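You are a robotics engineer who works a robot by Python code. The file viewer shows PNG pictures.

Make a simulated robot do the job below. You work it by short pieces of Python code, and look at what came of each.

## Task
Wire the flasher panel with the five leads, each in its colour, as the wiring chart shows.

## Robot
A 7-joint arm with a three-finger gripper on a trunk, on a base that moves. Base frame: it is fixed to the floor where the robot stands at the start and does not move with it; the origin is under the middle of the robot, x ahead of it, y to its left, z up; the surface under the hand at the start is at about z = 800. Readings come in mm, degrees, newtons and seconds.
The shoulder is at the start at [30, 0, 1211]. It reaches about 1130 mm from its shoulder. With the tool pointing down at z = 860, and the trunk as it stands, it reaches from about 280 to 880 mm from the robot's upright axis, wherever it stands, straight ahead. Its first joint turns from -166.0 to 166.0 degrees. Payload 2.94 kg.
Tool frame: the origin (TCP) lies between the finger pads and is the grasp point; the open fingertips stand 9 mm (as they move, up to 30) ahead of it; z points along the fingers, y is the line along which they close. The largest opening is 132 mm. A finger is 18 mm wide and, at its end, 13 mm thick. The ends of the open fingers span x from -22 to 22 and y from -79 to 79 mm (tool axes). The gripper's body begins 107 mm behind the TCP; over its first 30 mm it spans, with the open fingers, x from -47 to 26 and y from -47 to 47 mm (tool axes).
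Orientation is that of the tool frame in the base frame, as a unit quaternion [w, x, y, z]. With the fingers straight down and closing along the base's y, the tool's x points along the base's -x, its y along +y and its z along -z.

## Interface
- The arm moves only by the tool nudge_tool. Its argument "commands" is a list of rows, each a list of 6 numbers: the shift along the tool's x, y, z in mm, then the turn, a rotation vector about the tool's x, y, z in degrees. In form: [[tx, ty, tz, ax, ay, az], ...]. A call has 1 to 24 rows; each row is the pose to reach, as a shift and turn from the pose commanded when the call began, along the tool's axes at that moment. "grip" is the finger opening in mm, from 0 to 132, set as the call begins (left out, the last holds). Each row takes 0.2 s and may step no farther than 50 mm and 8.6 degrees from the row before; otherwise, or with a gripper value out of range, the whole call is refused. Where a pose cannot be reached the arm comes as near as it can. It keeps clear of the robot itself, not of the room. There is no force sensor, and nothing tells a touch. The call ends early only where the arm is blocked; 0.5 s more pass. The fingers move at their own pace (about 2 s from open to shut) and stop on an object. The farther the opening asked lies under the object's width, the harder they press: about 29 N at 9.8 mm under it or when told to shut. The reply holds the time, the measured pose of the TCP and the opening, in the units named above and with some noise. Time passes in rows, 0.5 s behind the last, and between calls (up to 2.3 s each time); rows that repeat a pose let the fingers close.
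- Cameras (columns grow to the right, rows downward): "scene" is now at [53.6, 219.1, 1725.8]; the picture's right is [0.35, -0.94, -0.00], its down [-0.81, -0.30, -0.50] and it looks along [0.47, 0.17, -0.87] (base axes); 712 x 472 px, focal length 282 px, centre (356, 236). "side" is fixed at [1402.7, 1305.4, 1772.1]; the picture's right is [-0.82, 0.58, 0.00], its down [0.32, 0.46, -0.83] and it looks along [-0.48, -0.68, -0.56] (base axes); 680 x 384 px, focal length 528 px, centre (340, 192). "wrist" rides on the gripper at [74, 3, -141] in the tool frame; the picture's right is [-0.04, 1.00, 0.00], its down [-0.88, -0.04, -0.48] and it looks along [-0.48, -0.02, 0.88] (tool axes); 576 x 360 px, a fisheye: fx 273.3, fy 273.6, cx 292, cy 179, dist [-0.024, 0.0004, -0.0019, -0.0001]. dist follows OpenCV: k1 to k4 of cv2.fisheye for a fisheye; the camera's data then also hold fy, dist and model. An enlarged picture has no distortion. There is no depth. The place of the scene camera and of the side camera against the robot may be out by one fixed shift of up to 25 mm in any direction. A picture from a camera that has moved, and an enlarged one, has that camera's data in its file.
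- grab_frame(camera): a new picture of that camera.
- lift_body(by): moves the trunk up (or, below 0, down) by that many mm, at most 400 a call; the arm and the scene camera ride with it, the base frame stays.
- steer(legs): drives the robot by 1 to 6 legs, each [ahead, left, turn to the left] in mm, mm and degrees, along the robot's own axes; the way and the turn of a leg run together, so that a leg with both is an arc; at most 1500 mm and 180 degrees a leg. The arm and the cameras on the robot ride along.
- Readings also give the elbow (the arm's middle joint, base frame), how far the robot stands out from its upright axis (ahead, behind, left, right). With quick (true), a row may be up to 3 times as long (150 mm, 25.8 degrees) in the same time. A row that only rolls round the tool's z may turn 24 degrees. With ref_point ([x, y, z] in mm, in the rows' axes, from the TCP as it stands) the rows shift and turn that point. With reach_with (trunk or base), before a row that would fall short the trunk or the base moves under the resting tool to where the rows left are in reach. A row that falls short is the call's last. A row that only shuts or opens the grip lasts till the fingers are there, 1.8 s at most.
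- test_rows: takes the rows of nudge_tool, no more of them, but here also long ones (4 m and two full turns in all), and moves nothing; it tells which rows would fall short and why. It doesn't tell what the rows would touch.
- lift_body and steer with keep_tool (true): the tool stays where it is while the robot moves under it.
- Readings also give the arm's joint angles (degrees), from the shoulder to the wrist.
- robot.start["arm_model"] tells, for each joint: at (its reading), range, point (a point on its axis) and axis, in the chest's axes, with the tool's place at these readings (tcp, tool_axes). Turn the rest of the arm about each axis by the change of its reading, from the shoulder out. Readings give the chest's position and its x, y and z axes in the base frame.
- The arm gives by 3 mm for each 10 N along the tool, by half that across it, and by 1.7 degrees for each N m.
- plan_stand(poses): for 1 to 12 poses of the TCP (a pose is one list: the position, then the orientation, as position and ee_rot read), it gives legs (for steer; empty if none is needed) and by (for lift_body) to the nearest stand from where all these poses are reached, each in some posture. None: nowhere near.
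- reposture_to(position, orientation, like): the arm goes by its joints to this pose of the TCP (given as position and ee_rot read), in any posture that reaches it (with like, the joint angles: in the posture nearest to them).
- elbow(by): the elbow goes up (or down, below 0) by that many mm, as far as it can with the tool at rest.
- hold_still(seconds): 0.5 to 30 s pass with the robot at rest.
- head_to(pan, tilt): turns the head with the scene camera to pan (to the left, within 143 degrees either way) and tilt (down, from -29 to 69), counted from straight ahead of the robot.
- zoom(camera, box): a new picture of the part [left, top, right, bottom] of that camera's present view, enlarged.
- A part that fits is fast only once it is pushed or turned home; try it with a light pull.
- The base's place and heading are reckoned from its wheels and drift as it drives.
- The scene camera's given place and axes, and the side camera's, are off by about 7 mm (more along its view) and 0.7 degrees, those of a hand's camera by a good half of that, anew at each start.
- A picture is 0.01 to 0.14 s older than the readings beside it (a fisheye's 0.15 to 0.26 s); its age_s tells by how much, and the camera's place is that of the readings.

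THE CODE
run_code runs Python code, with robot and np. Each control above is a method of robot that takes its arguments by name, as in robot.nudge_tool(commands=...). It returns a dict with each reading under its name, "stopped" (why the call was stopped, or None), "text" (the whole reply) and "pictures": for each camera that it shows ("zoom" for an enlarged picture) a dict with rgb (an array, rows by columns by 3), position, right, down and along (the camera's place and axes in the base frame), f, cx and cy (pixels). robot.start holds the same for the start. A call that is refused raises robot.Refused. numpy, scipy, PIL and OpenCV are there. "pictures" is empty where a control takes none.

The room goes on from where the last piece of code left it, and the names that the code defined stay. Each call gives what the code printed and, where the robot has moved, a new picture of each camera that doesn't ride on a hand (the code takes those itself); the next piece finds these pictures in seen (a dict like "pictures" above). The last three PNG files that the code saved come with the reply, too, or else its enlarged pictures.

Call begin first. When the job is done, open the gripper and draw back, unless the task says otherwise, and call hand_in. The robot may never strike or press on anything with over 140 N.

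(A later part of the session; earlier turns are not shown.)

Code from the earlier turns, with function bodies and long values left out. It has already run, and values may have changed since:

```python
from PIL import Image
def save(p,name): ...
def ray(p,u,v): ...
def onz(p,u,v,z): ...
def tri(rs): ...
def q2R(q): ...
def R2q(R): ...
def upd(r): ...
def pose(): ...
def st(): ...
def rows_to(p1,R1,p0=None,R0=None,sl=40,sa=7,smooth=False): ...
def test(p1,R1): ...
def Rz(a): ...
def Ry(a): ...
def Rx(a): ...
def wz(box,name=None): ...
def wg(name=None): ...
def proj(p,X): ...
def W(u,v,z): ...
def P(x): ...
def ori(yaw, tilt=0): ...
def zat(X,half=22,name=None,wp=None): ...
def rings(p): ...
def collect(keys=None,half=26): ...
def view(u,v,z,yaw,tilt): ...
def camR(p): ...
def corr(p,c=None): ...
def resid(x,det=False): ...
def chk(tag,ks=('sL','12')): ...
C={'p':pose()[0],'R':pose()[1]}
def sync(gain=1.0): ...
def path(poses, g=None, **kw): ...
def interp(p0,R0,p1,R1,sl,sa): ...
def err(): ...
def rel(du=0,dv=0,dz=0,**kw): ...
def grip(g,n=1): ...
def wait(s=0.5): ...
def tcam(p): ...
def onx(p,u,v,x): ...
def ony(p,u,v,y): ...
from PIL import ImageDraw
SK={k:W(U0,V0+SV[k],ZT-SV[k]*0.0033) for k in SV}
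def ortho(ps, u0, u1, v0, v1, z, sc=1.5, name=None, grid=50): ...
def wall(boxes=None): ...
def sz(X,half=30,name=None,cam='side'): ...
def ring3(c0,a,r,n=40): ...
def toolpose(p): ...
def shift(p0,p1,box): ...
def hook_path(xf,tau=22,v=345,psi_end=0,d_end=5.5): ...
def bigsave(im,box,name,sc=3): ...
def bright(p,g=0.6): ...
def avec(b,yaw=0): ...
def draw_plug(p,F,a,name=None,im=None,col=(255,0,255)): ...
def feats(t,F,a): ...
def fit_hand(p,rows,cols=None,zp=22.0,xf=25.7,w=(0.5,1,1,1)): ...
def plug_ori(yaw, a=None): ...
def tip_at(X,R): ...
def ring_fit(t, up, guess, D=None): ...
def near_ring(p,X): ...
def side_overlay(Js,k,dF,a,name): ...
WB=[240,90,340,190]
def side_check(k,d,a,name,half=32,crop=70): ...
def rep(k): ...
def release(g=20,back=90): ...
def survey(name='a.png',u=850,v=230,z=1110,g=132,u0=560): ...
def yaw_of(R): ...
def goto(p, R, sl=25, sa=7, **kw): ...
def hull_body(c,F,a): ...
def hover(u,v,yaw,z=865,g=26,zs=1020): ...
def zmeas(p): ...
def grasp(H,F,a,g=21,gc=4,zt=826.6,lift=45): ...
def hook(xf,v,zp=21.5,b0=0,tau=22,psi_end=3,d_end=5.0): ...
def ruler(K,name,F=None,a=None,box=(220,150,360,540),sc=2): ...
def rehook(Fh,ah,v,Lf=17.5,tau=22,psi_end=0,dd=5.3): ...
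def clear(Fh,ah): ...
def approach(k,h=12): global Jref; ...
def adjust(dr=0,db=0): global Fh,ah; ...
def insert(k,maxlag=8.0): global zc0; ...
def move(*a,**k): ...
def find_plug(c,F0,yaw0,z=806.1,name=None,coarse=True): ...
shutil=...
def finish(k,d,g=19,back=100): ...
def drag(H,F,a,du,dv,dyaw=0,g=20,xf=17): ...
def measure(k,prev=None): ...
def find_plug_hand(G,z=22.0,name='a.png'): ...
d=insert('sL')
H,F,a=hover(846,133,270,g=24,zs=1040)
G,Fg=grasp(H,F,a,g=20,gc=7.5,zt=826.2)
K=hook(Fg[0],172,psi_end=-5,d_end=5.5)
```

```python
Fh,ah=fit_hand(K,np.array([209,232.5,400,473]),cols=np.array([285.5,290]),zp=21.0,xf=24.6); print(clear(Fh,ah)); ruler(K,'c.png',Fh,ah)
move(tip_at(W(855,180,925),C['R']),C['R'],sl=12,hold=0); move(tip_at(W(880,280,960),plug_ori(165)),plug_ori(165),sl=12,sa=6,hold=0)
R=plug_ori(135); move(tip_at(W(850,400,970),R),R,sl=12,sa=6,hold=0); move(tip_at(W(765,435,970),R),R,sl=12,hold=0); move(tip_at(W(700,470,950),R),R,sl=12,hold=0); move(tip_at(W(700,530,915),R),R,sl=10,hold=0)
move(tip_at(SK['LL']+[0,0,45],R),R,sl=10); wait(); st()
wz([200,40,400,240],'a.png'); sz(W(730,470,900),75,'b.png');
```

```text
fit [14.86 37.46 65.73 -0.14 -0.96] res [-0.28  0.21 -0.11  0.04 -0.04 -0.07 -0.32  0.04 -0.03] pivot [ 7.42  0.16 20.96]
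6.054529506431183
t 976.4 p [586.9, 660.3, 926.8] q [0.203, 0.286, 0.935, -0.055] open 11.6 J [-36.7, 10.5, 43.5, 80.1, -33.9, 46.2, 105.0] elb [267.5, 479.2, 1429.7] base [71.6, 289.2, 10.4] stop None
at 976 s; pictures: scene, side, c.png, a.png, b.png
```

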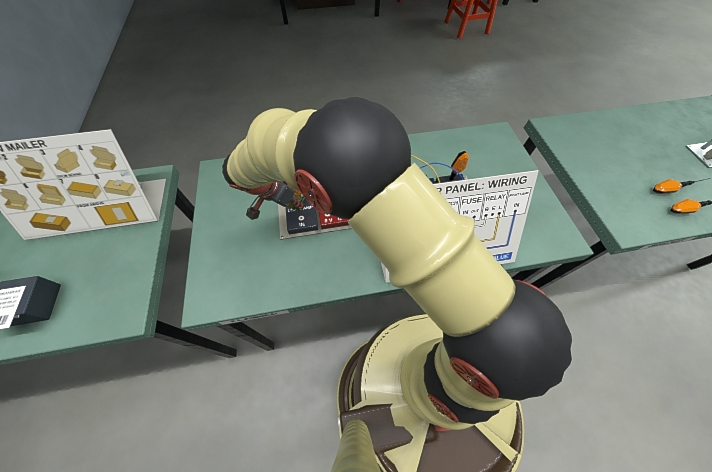

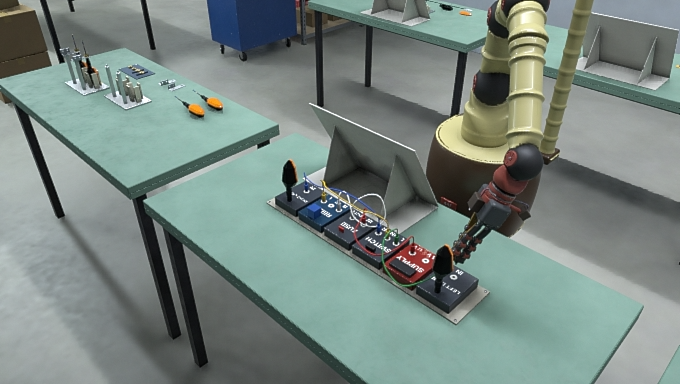

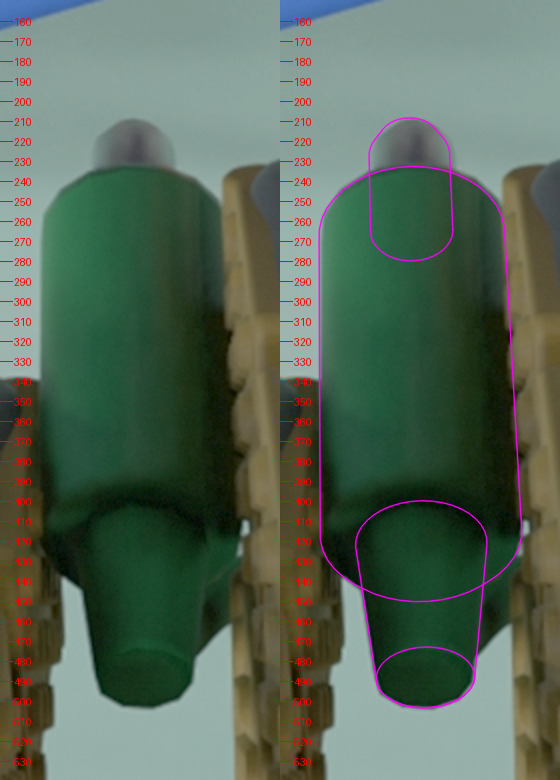

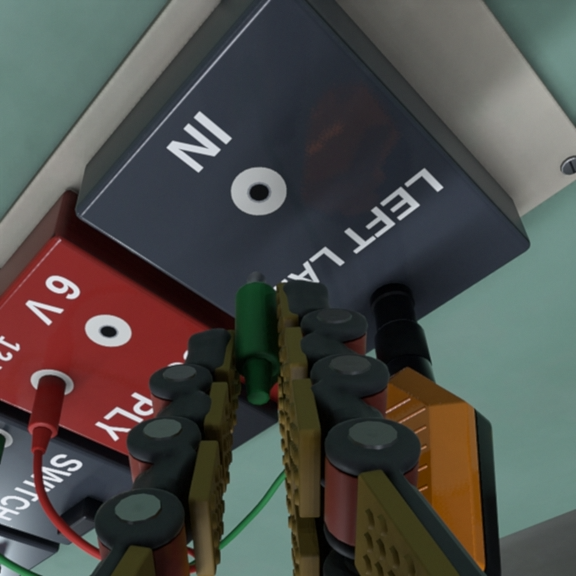

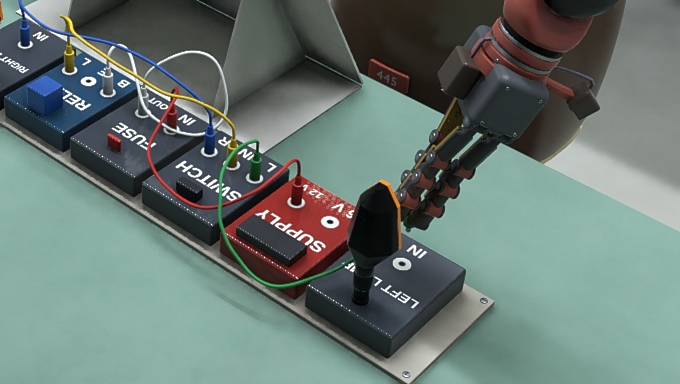

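```python
d=approach('LL'); sz(SK['LL']+[0,0,25],22,'c.png',cam='scene');
```

```text
d [-0.87 -1.83 20.72] 90
 d [ 0.49  0.37 12.39] 90
 d [-0.05 -0.21  5.75] 81 axis [-0. -0. -1.] [-36.6, 12.9, 45.3, 79.0, -35.7, 43.6, 107.5]
at 981 s; pictures: scene, side, a.png, b.png, c.png
```

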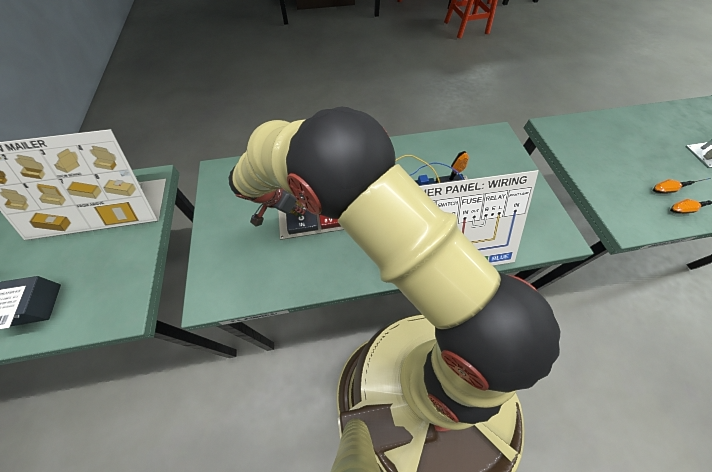

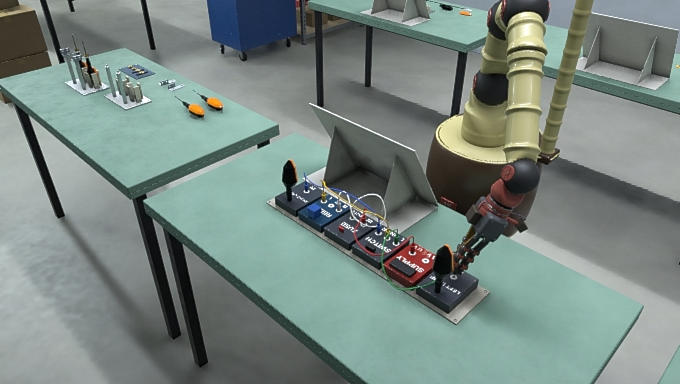

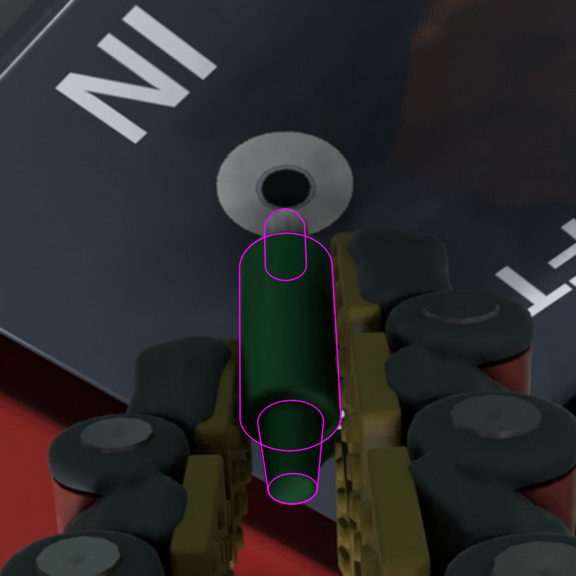

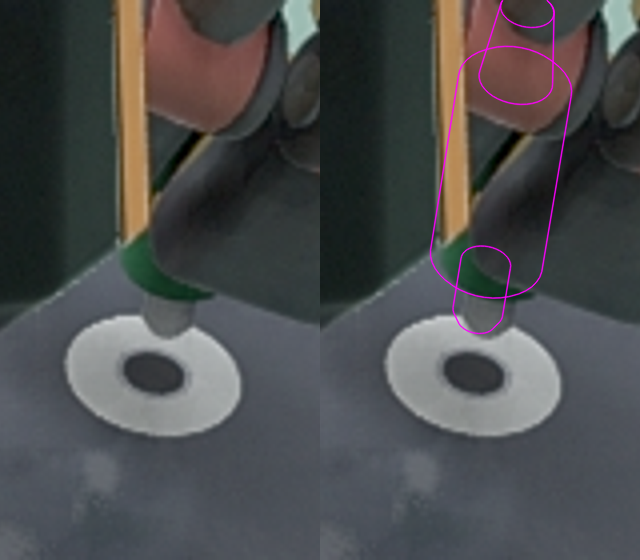

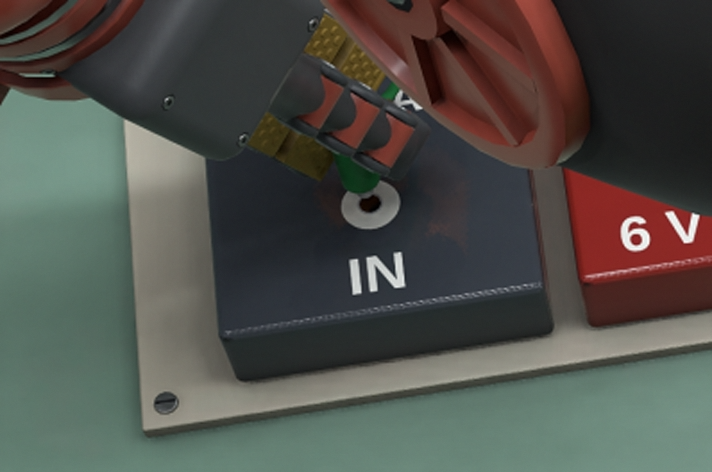

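```python
adjust(-0.4,0)
d=insert('LL')
```

```text
d [-0.58  0.42  2.13] 66
cmd -1.8 [ 0.11 -0.36 -1.72] 59 [ 0.76 -0.98 -1.34] [-0.14  0.08  0.99] 11.6
cmd -4.3 [ 0.07 -0.3  -2.82] 57 [ 0.46 -0.92 -0.04] [-0.2   0.09  0.99] 11.6
cmd -6.8 [ 0.26 -0.52 -4.88] 55 [ 0.58 -0.85  0.86] [-0.44  0.31  0.98] 11.6
cmd -9.3 [ 0.26 -0.47 -5.96] 53 [ 1.46 -0.51  1.96] [-0.56 -0.39  0.97] 11.6
cmd -11.8 [  0.47  -0.74 -10.19] 48 [ 1.92 -0.8  -0.64] [-0.55 -0.26  0.95] 11.6
cmd -13.6 [  0.44  -0.71 -10.18] 47 [ 2.03 -0.72  1.16] [-0.54 -0.19  0.96] 11.6
 bottomed
at 989 s; pictures: scene, side, a.png, b.png
```

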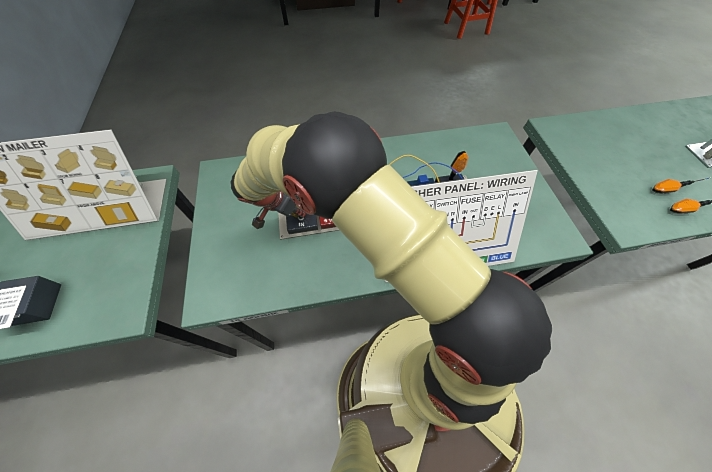

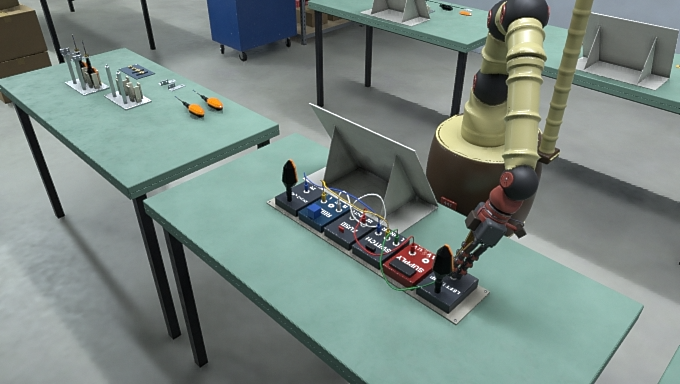

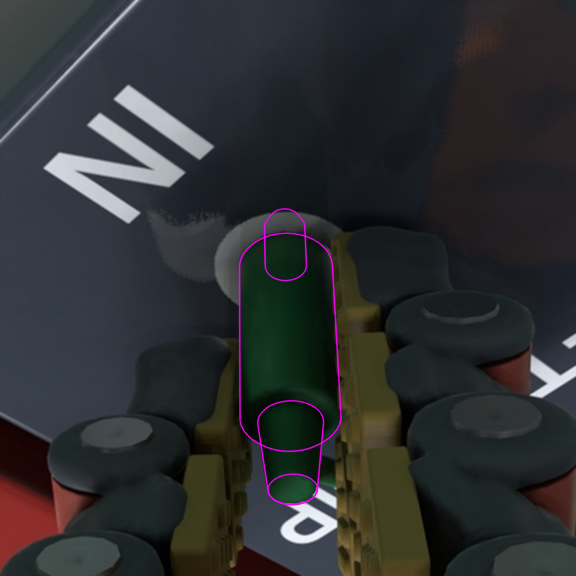

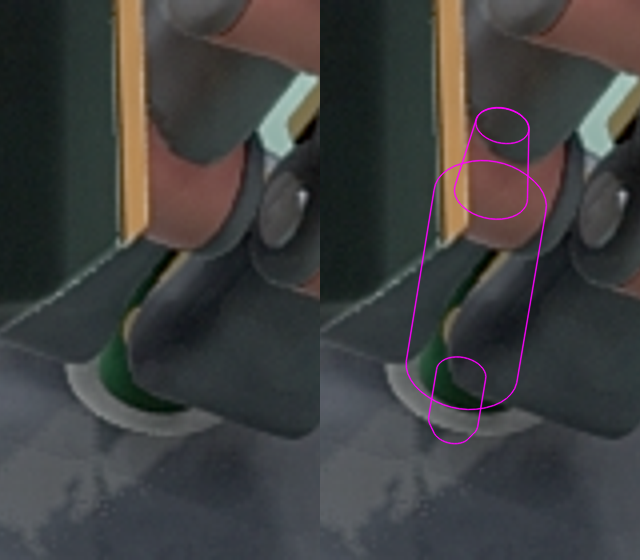

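```python
_rel=release
def release(g,back):
    grip(g); wait(); move(C['p']+C['R']@np.array([0,0,-15.]),sl=3); wait(); wz(WB,'a.png'); move(C['p']+C['R']@np.array([2,0,-30.]),sl=5); wait(); wz([200,40,400,240],'b.png')
finish('LL',d,g=22,back=45); release=_rel; sz(SK['LL']+[0,0,25],32,'c.png'); print(err())
```

```text
cmd -9.4 [  0.45  -0.71 -10.18] 47 [ 1.92 -0.8  -3.08] [-0.46  0.11  0.96] 11.6
(array([ 2.66, -0.75, -0.37]), array([0.14, 0.13, 0.11]))
at 997 s; pictures: scene, side, a.png, b.png, c.png
```

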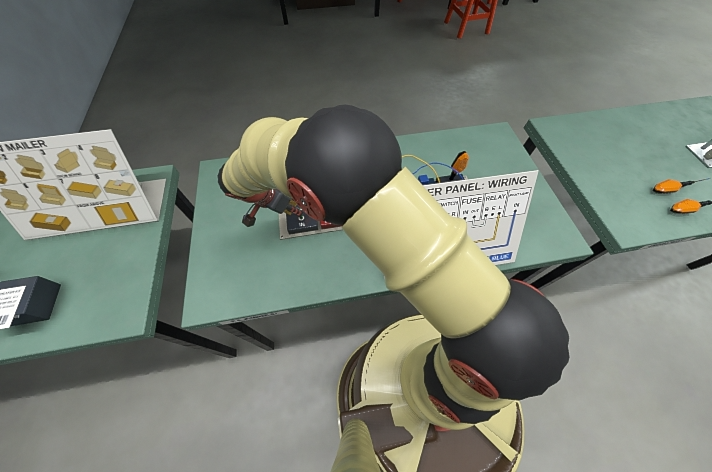

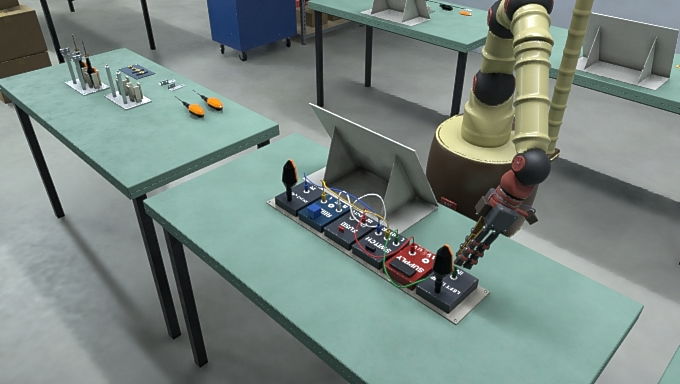

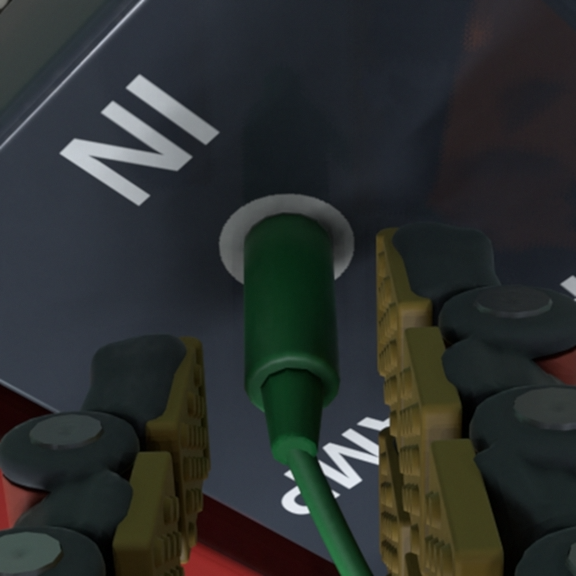

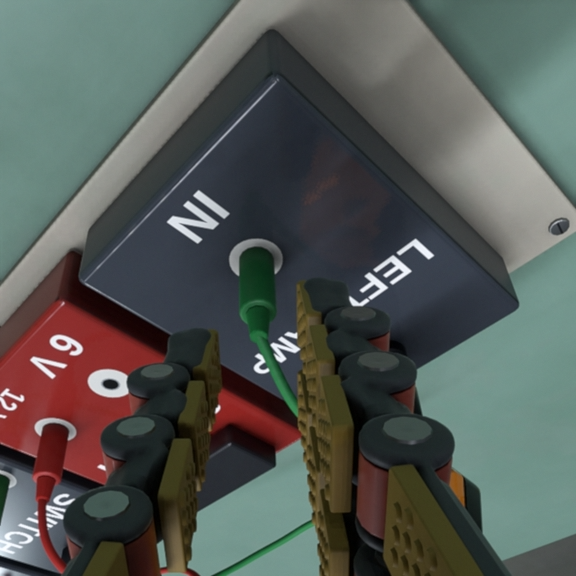

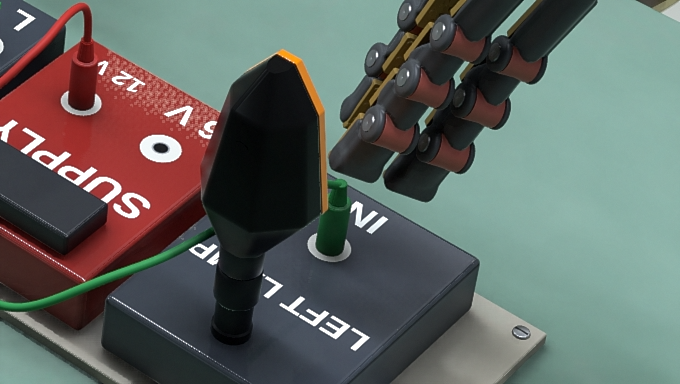

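```python
rel(du=-5,dz=150,sl=15)
ps=survey(u=880,z=1130,u0=590); wait(3)
tiles=[]
for k in ['LL','12','sL','sI','sR','fI','fO','rB','rL','RL']:
    Js=sz(SK[k]+[0,0,15],32); uv=(proj(Js,SK[k]+[0,0,15])+[-3,3]).astype(int)
    t=Image.fromarray(bright(Js,0.75)[uv[1]-62:uv[1]+58,uv[0]-40:uv[0]+40]).resize((240,360),Image.BICUBIC); ImageDraw.Draw(t).text((4,4),k,fill='yellow'); tiles.append(np.asarray(t))
Image.fromarray(np.concatenate([np.concatenate(tiles[:5],1),np.concatenate(tiles[5:],1)],0)).save('b.png')
save(robot.zoom(camera='side',box=[255,150,505,330])['pictures']['zoom'],'c.png')
```

```text
at 1009 s; pictures: scene, side, a.png, b.png, c.png
```

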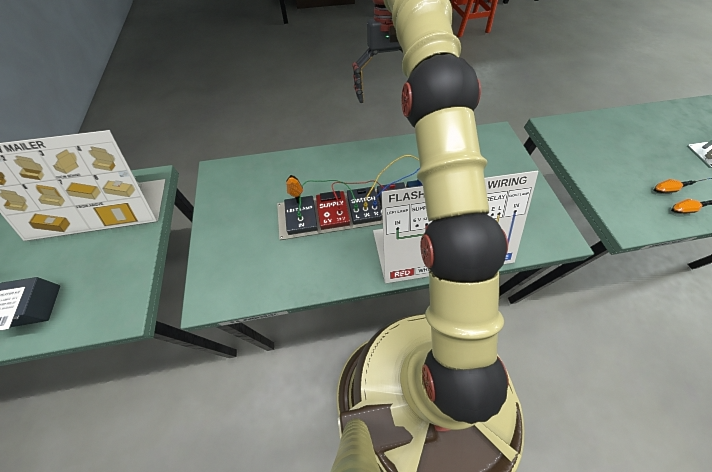

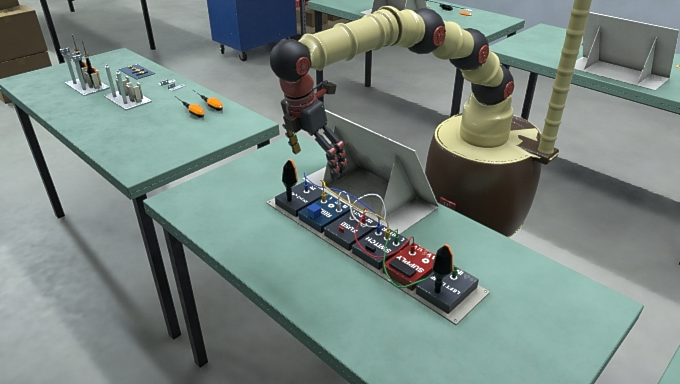

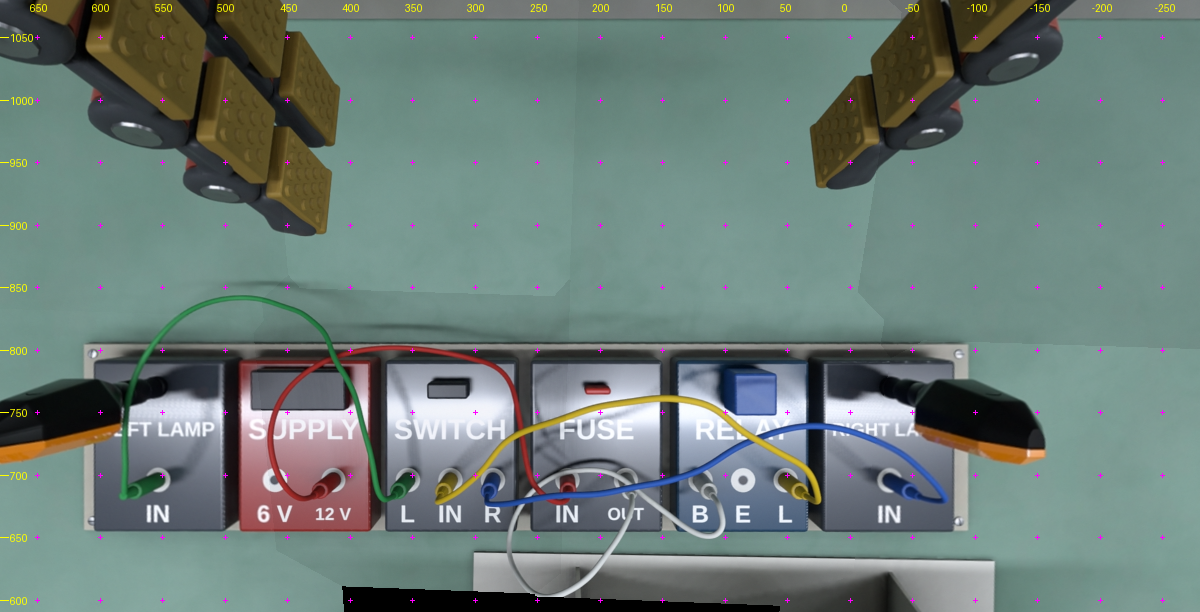

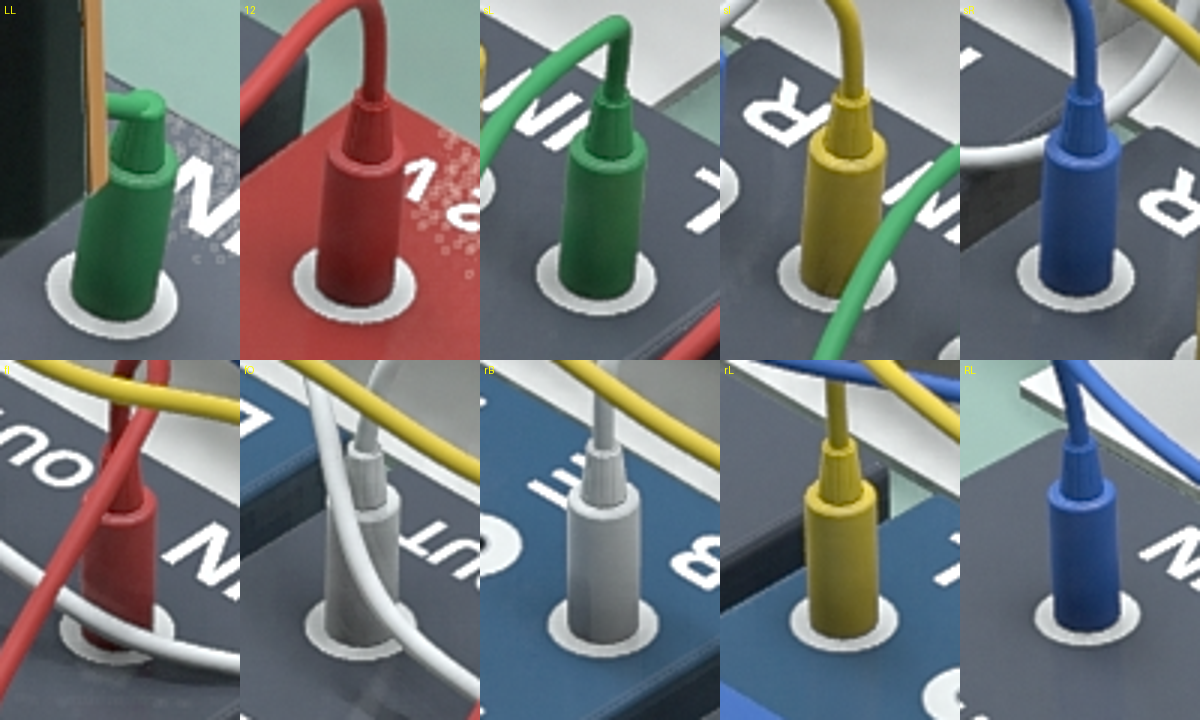

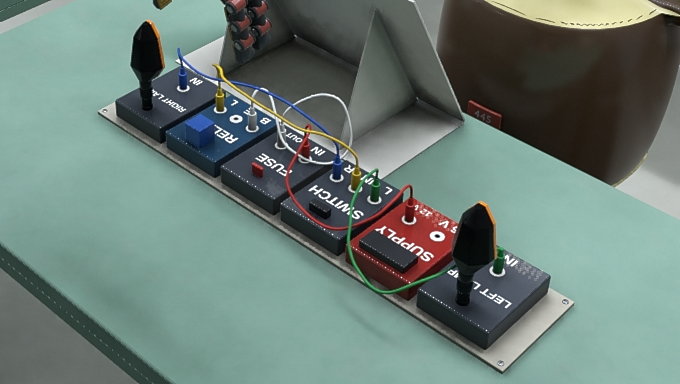

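```python
move(W(780,230,1220),ori(180,0),g=132); move(W(620,620,1230),ori(180,0)); wait(5); st()
save(robot.zoom(camera='side',box=[255,90,505,330])['pictures']['zoom'],'a.png')
save(robot.zoom(camera='scene',box=[370,150,550,290])['pictures']['zoom'],'b.png')
```

```text
t 1019.6 p [489.6, 728.4, 1224.8] q [-0.002, -0.094, 0.996, -0.004] open 132.0 J [-37.6, 6.3, 20.1, 72.2, -0.2, 81.5, 37.2] elb [205.4, 415.5, 1518.9] base [71.6, 289.2, 10.4] stop None
at 1020 s; pictures: scene, side, a.png, b.png
```

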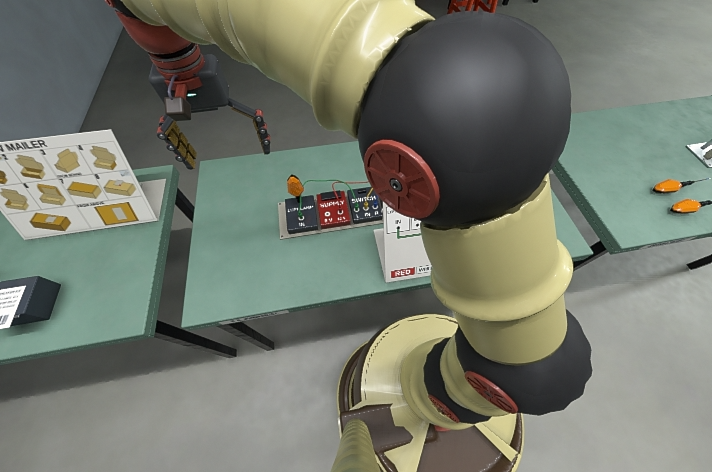

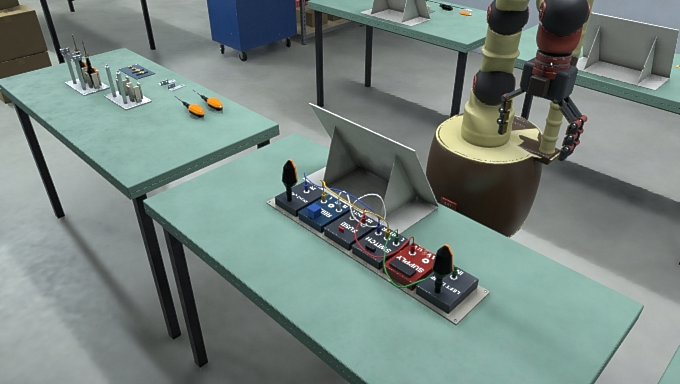

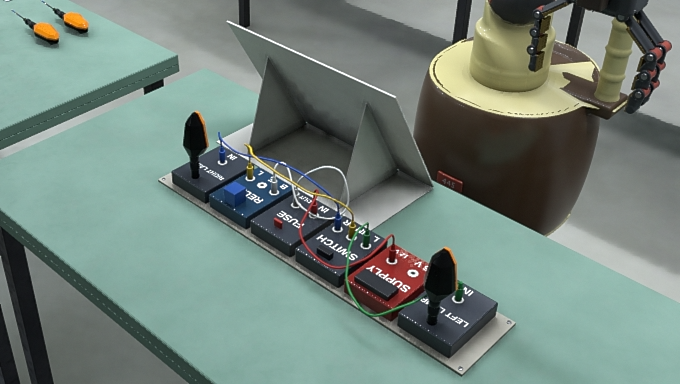

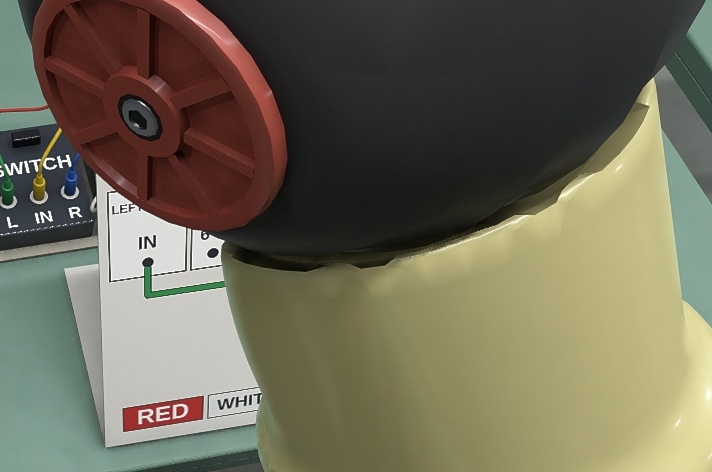

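Request:
hand_in()

```text
Handed in.
```

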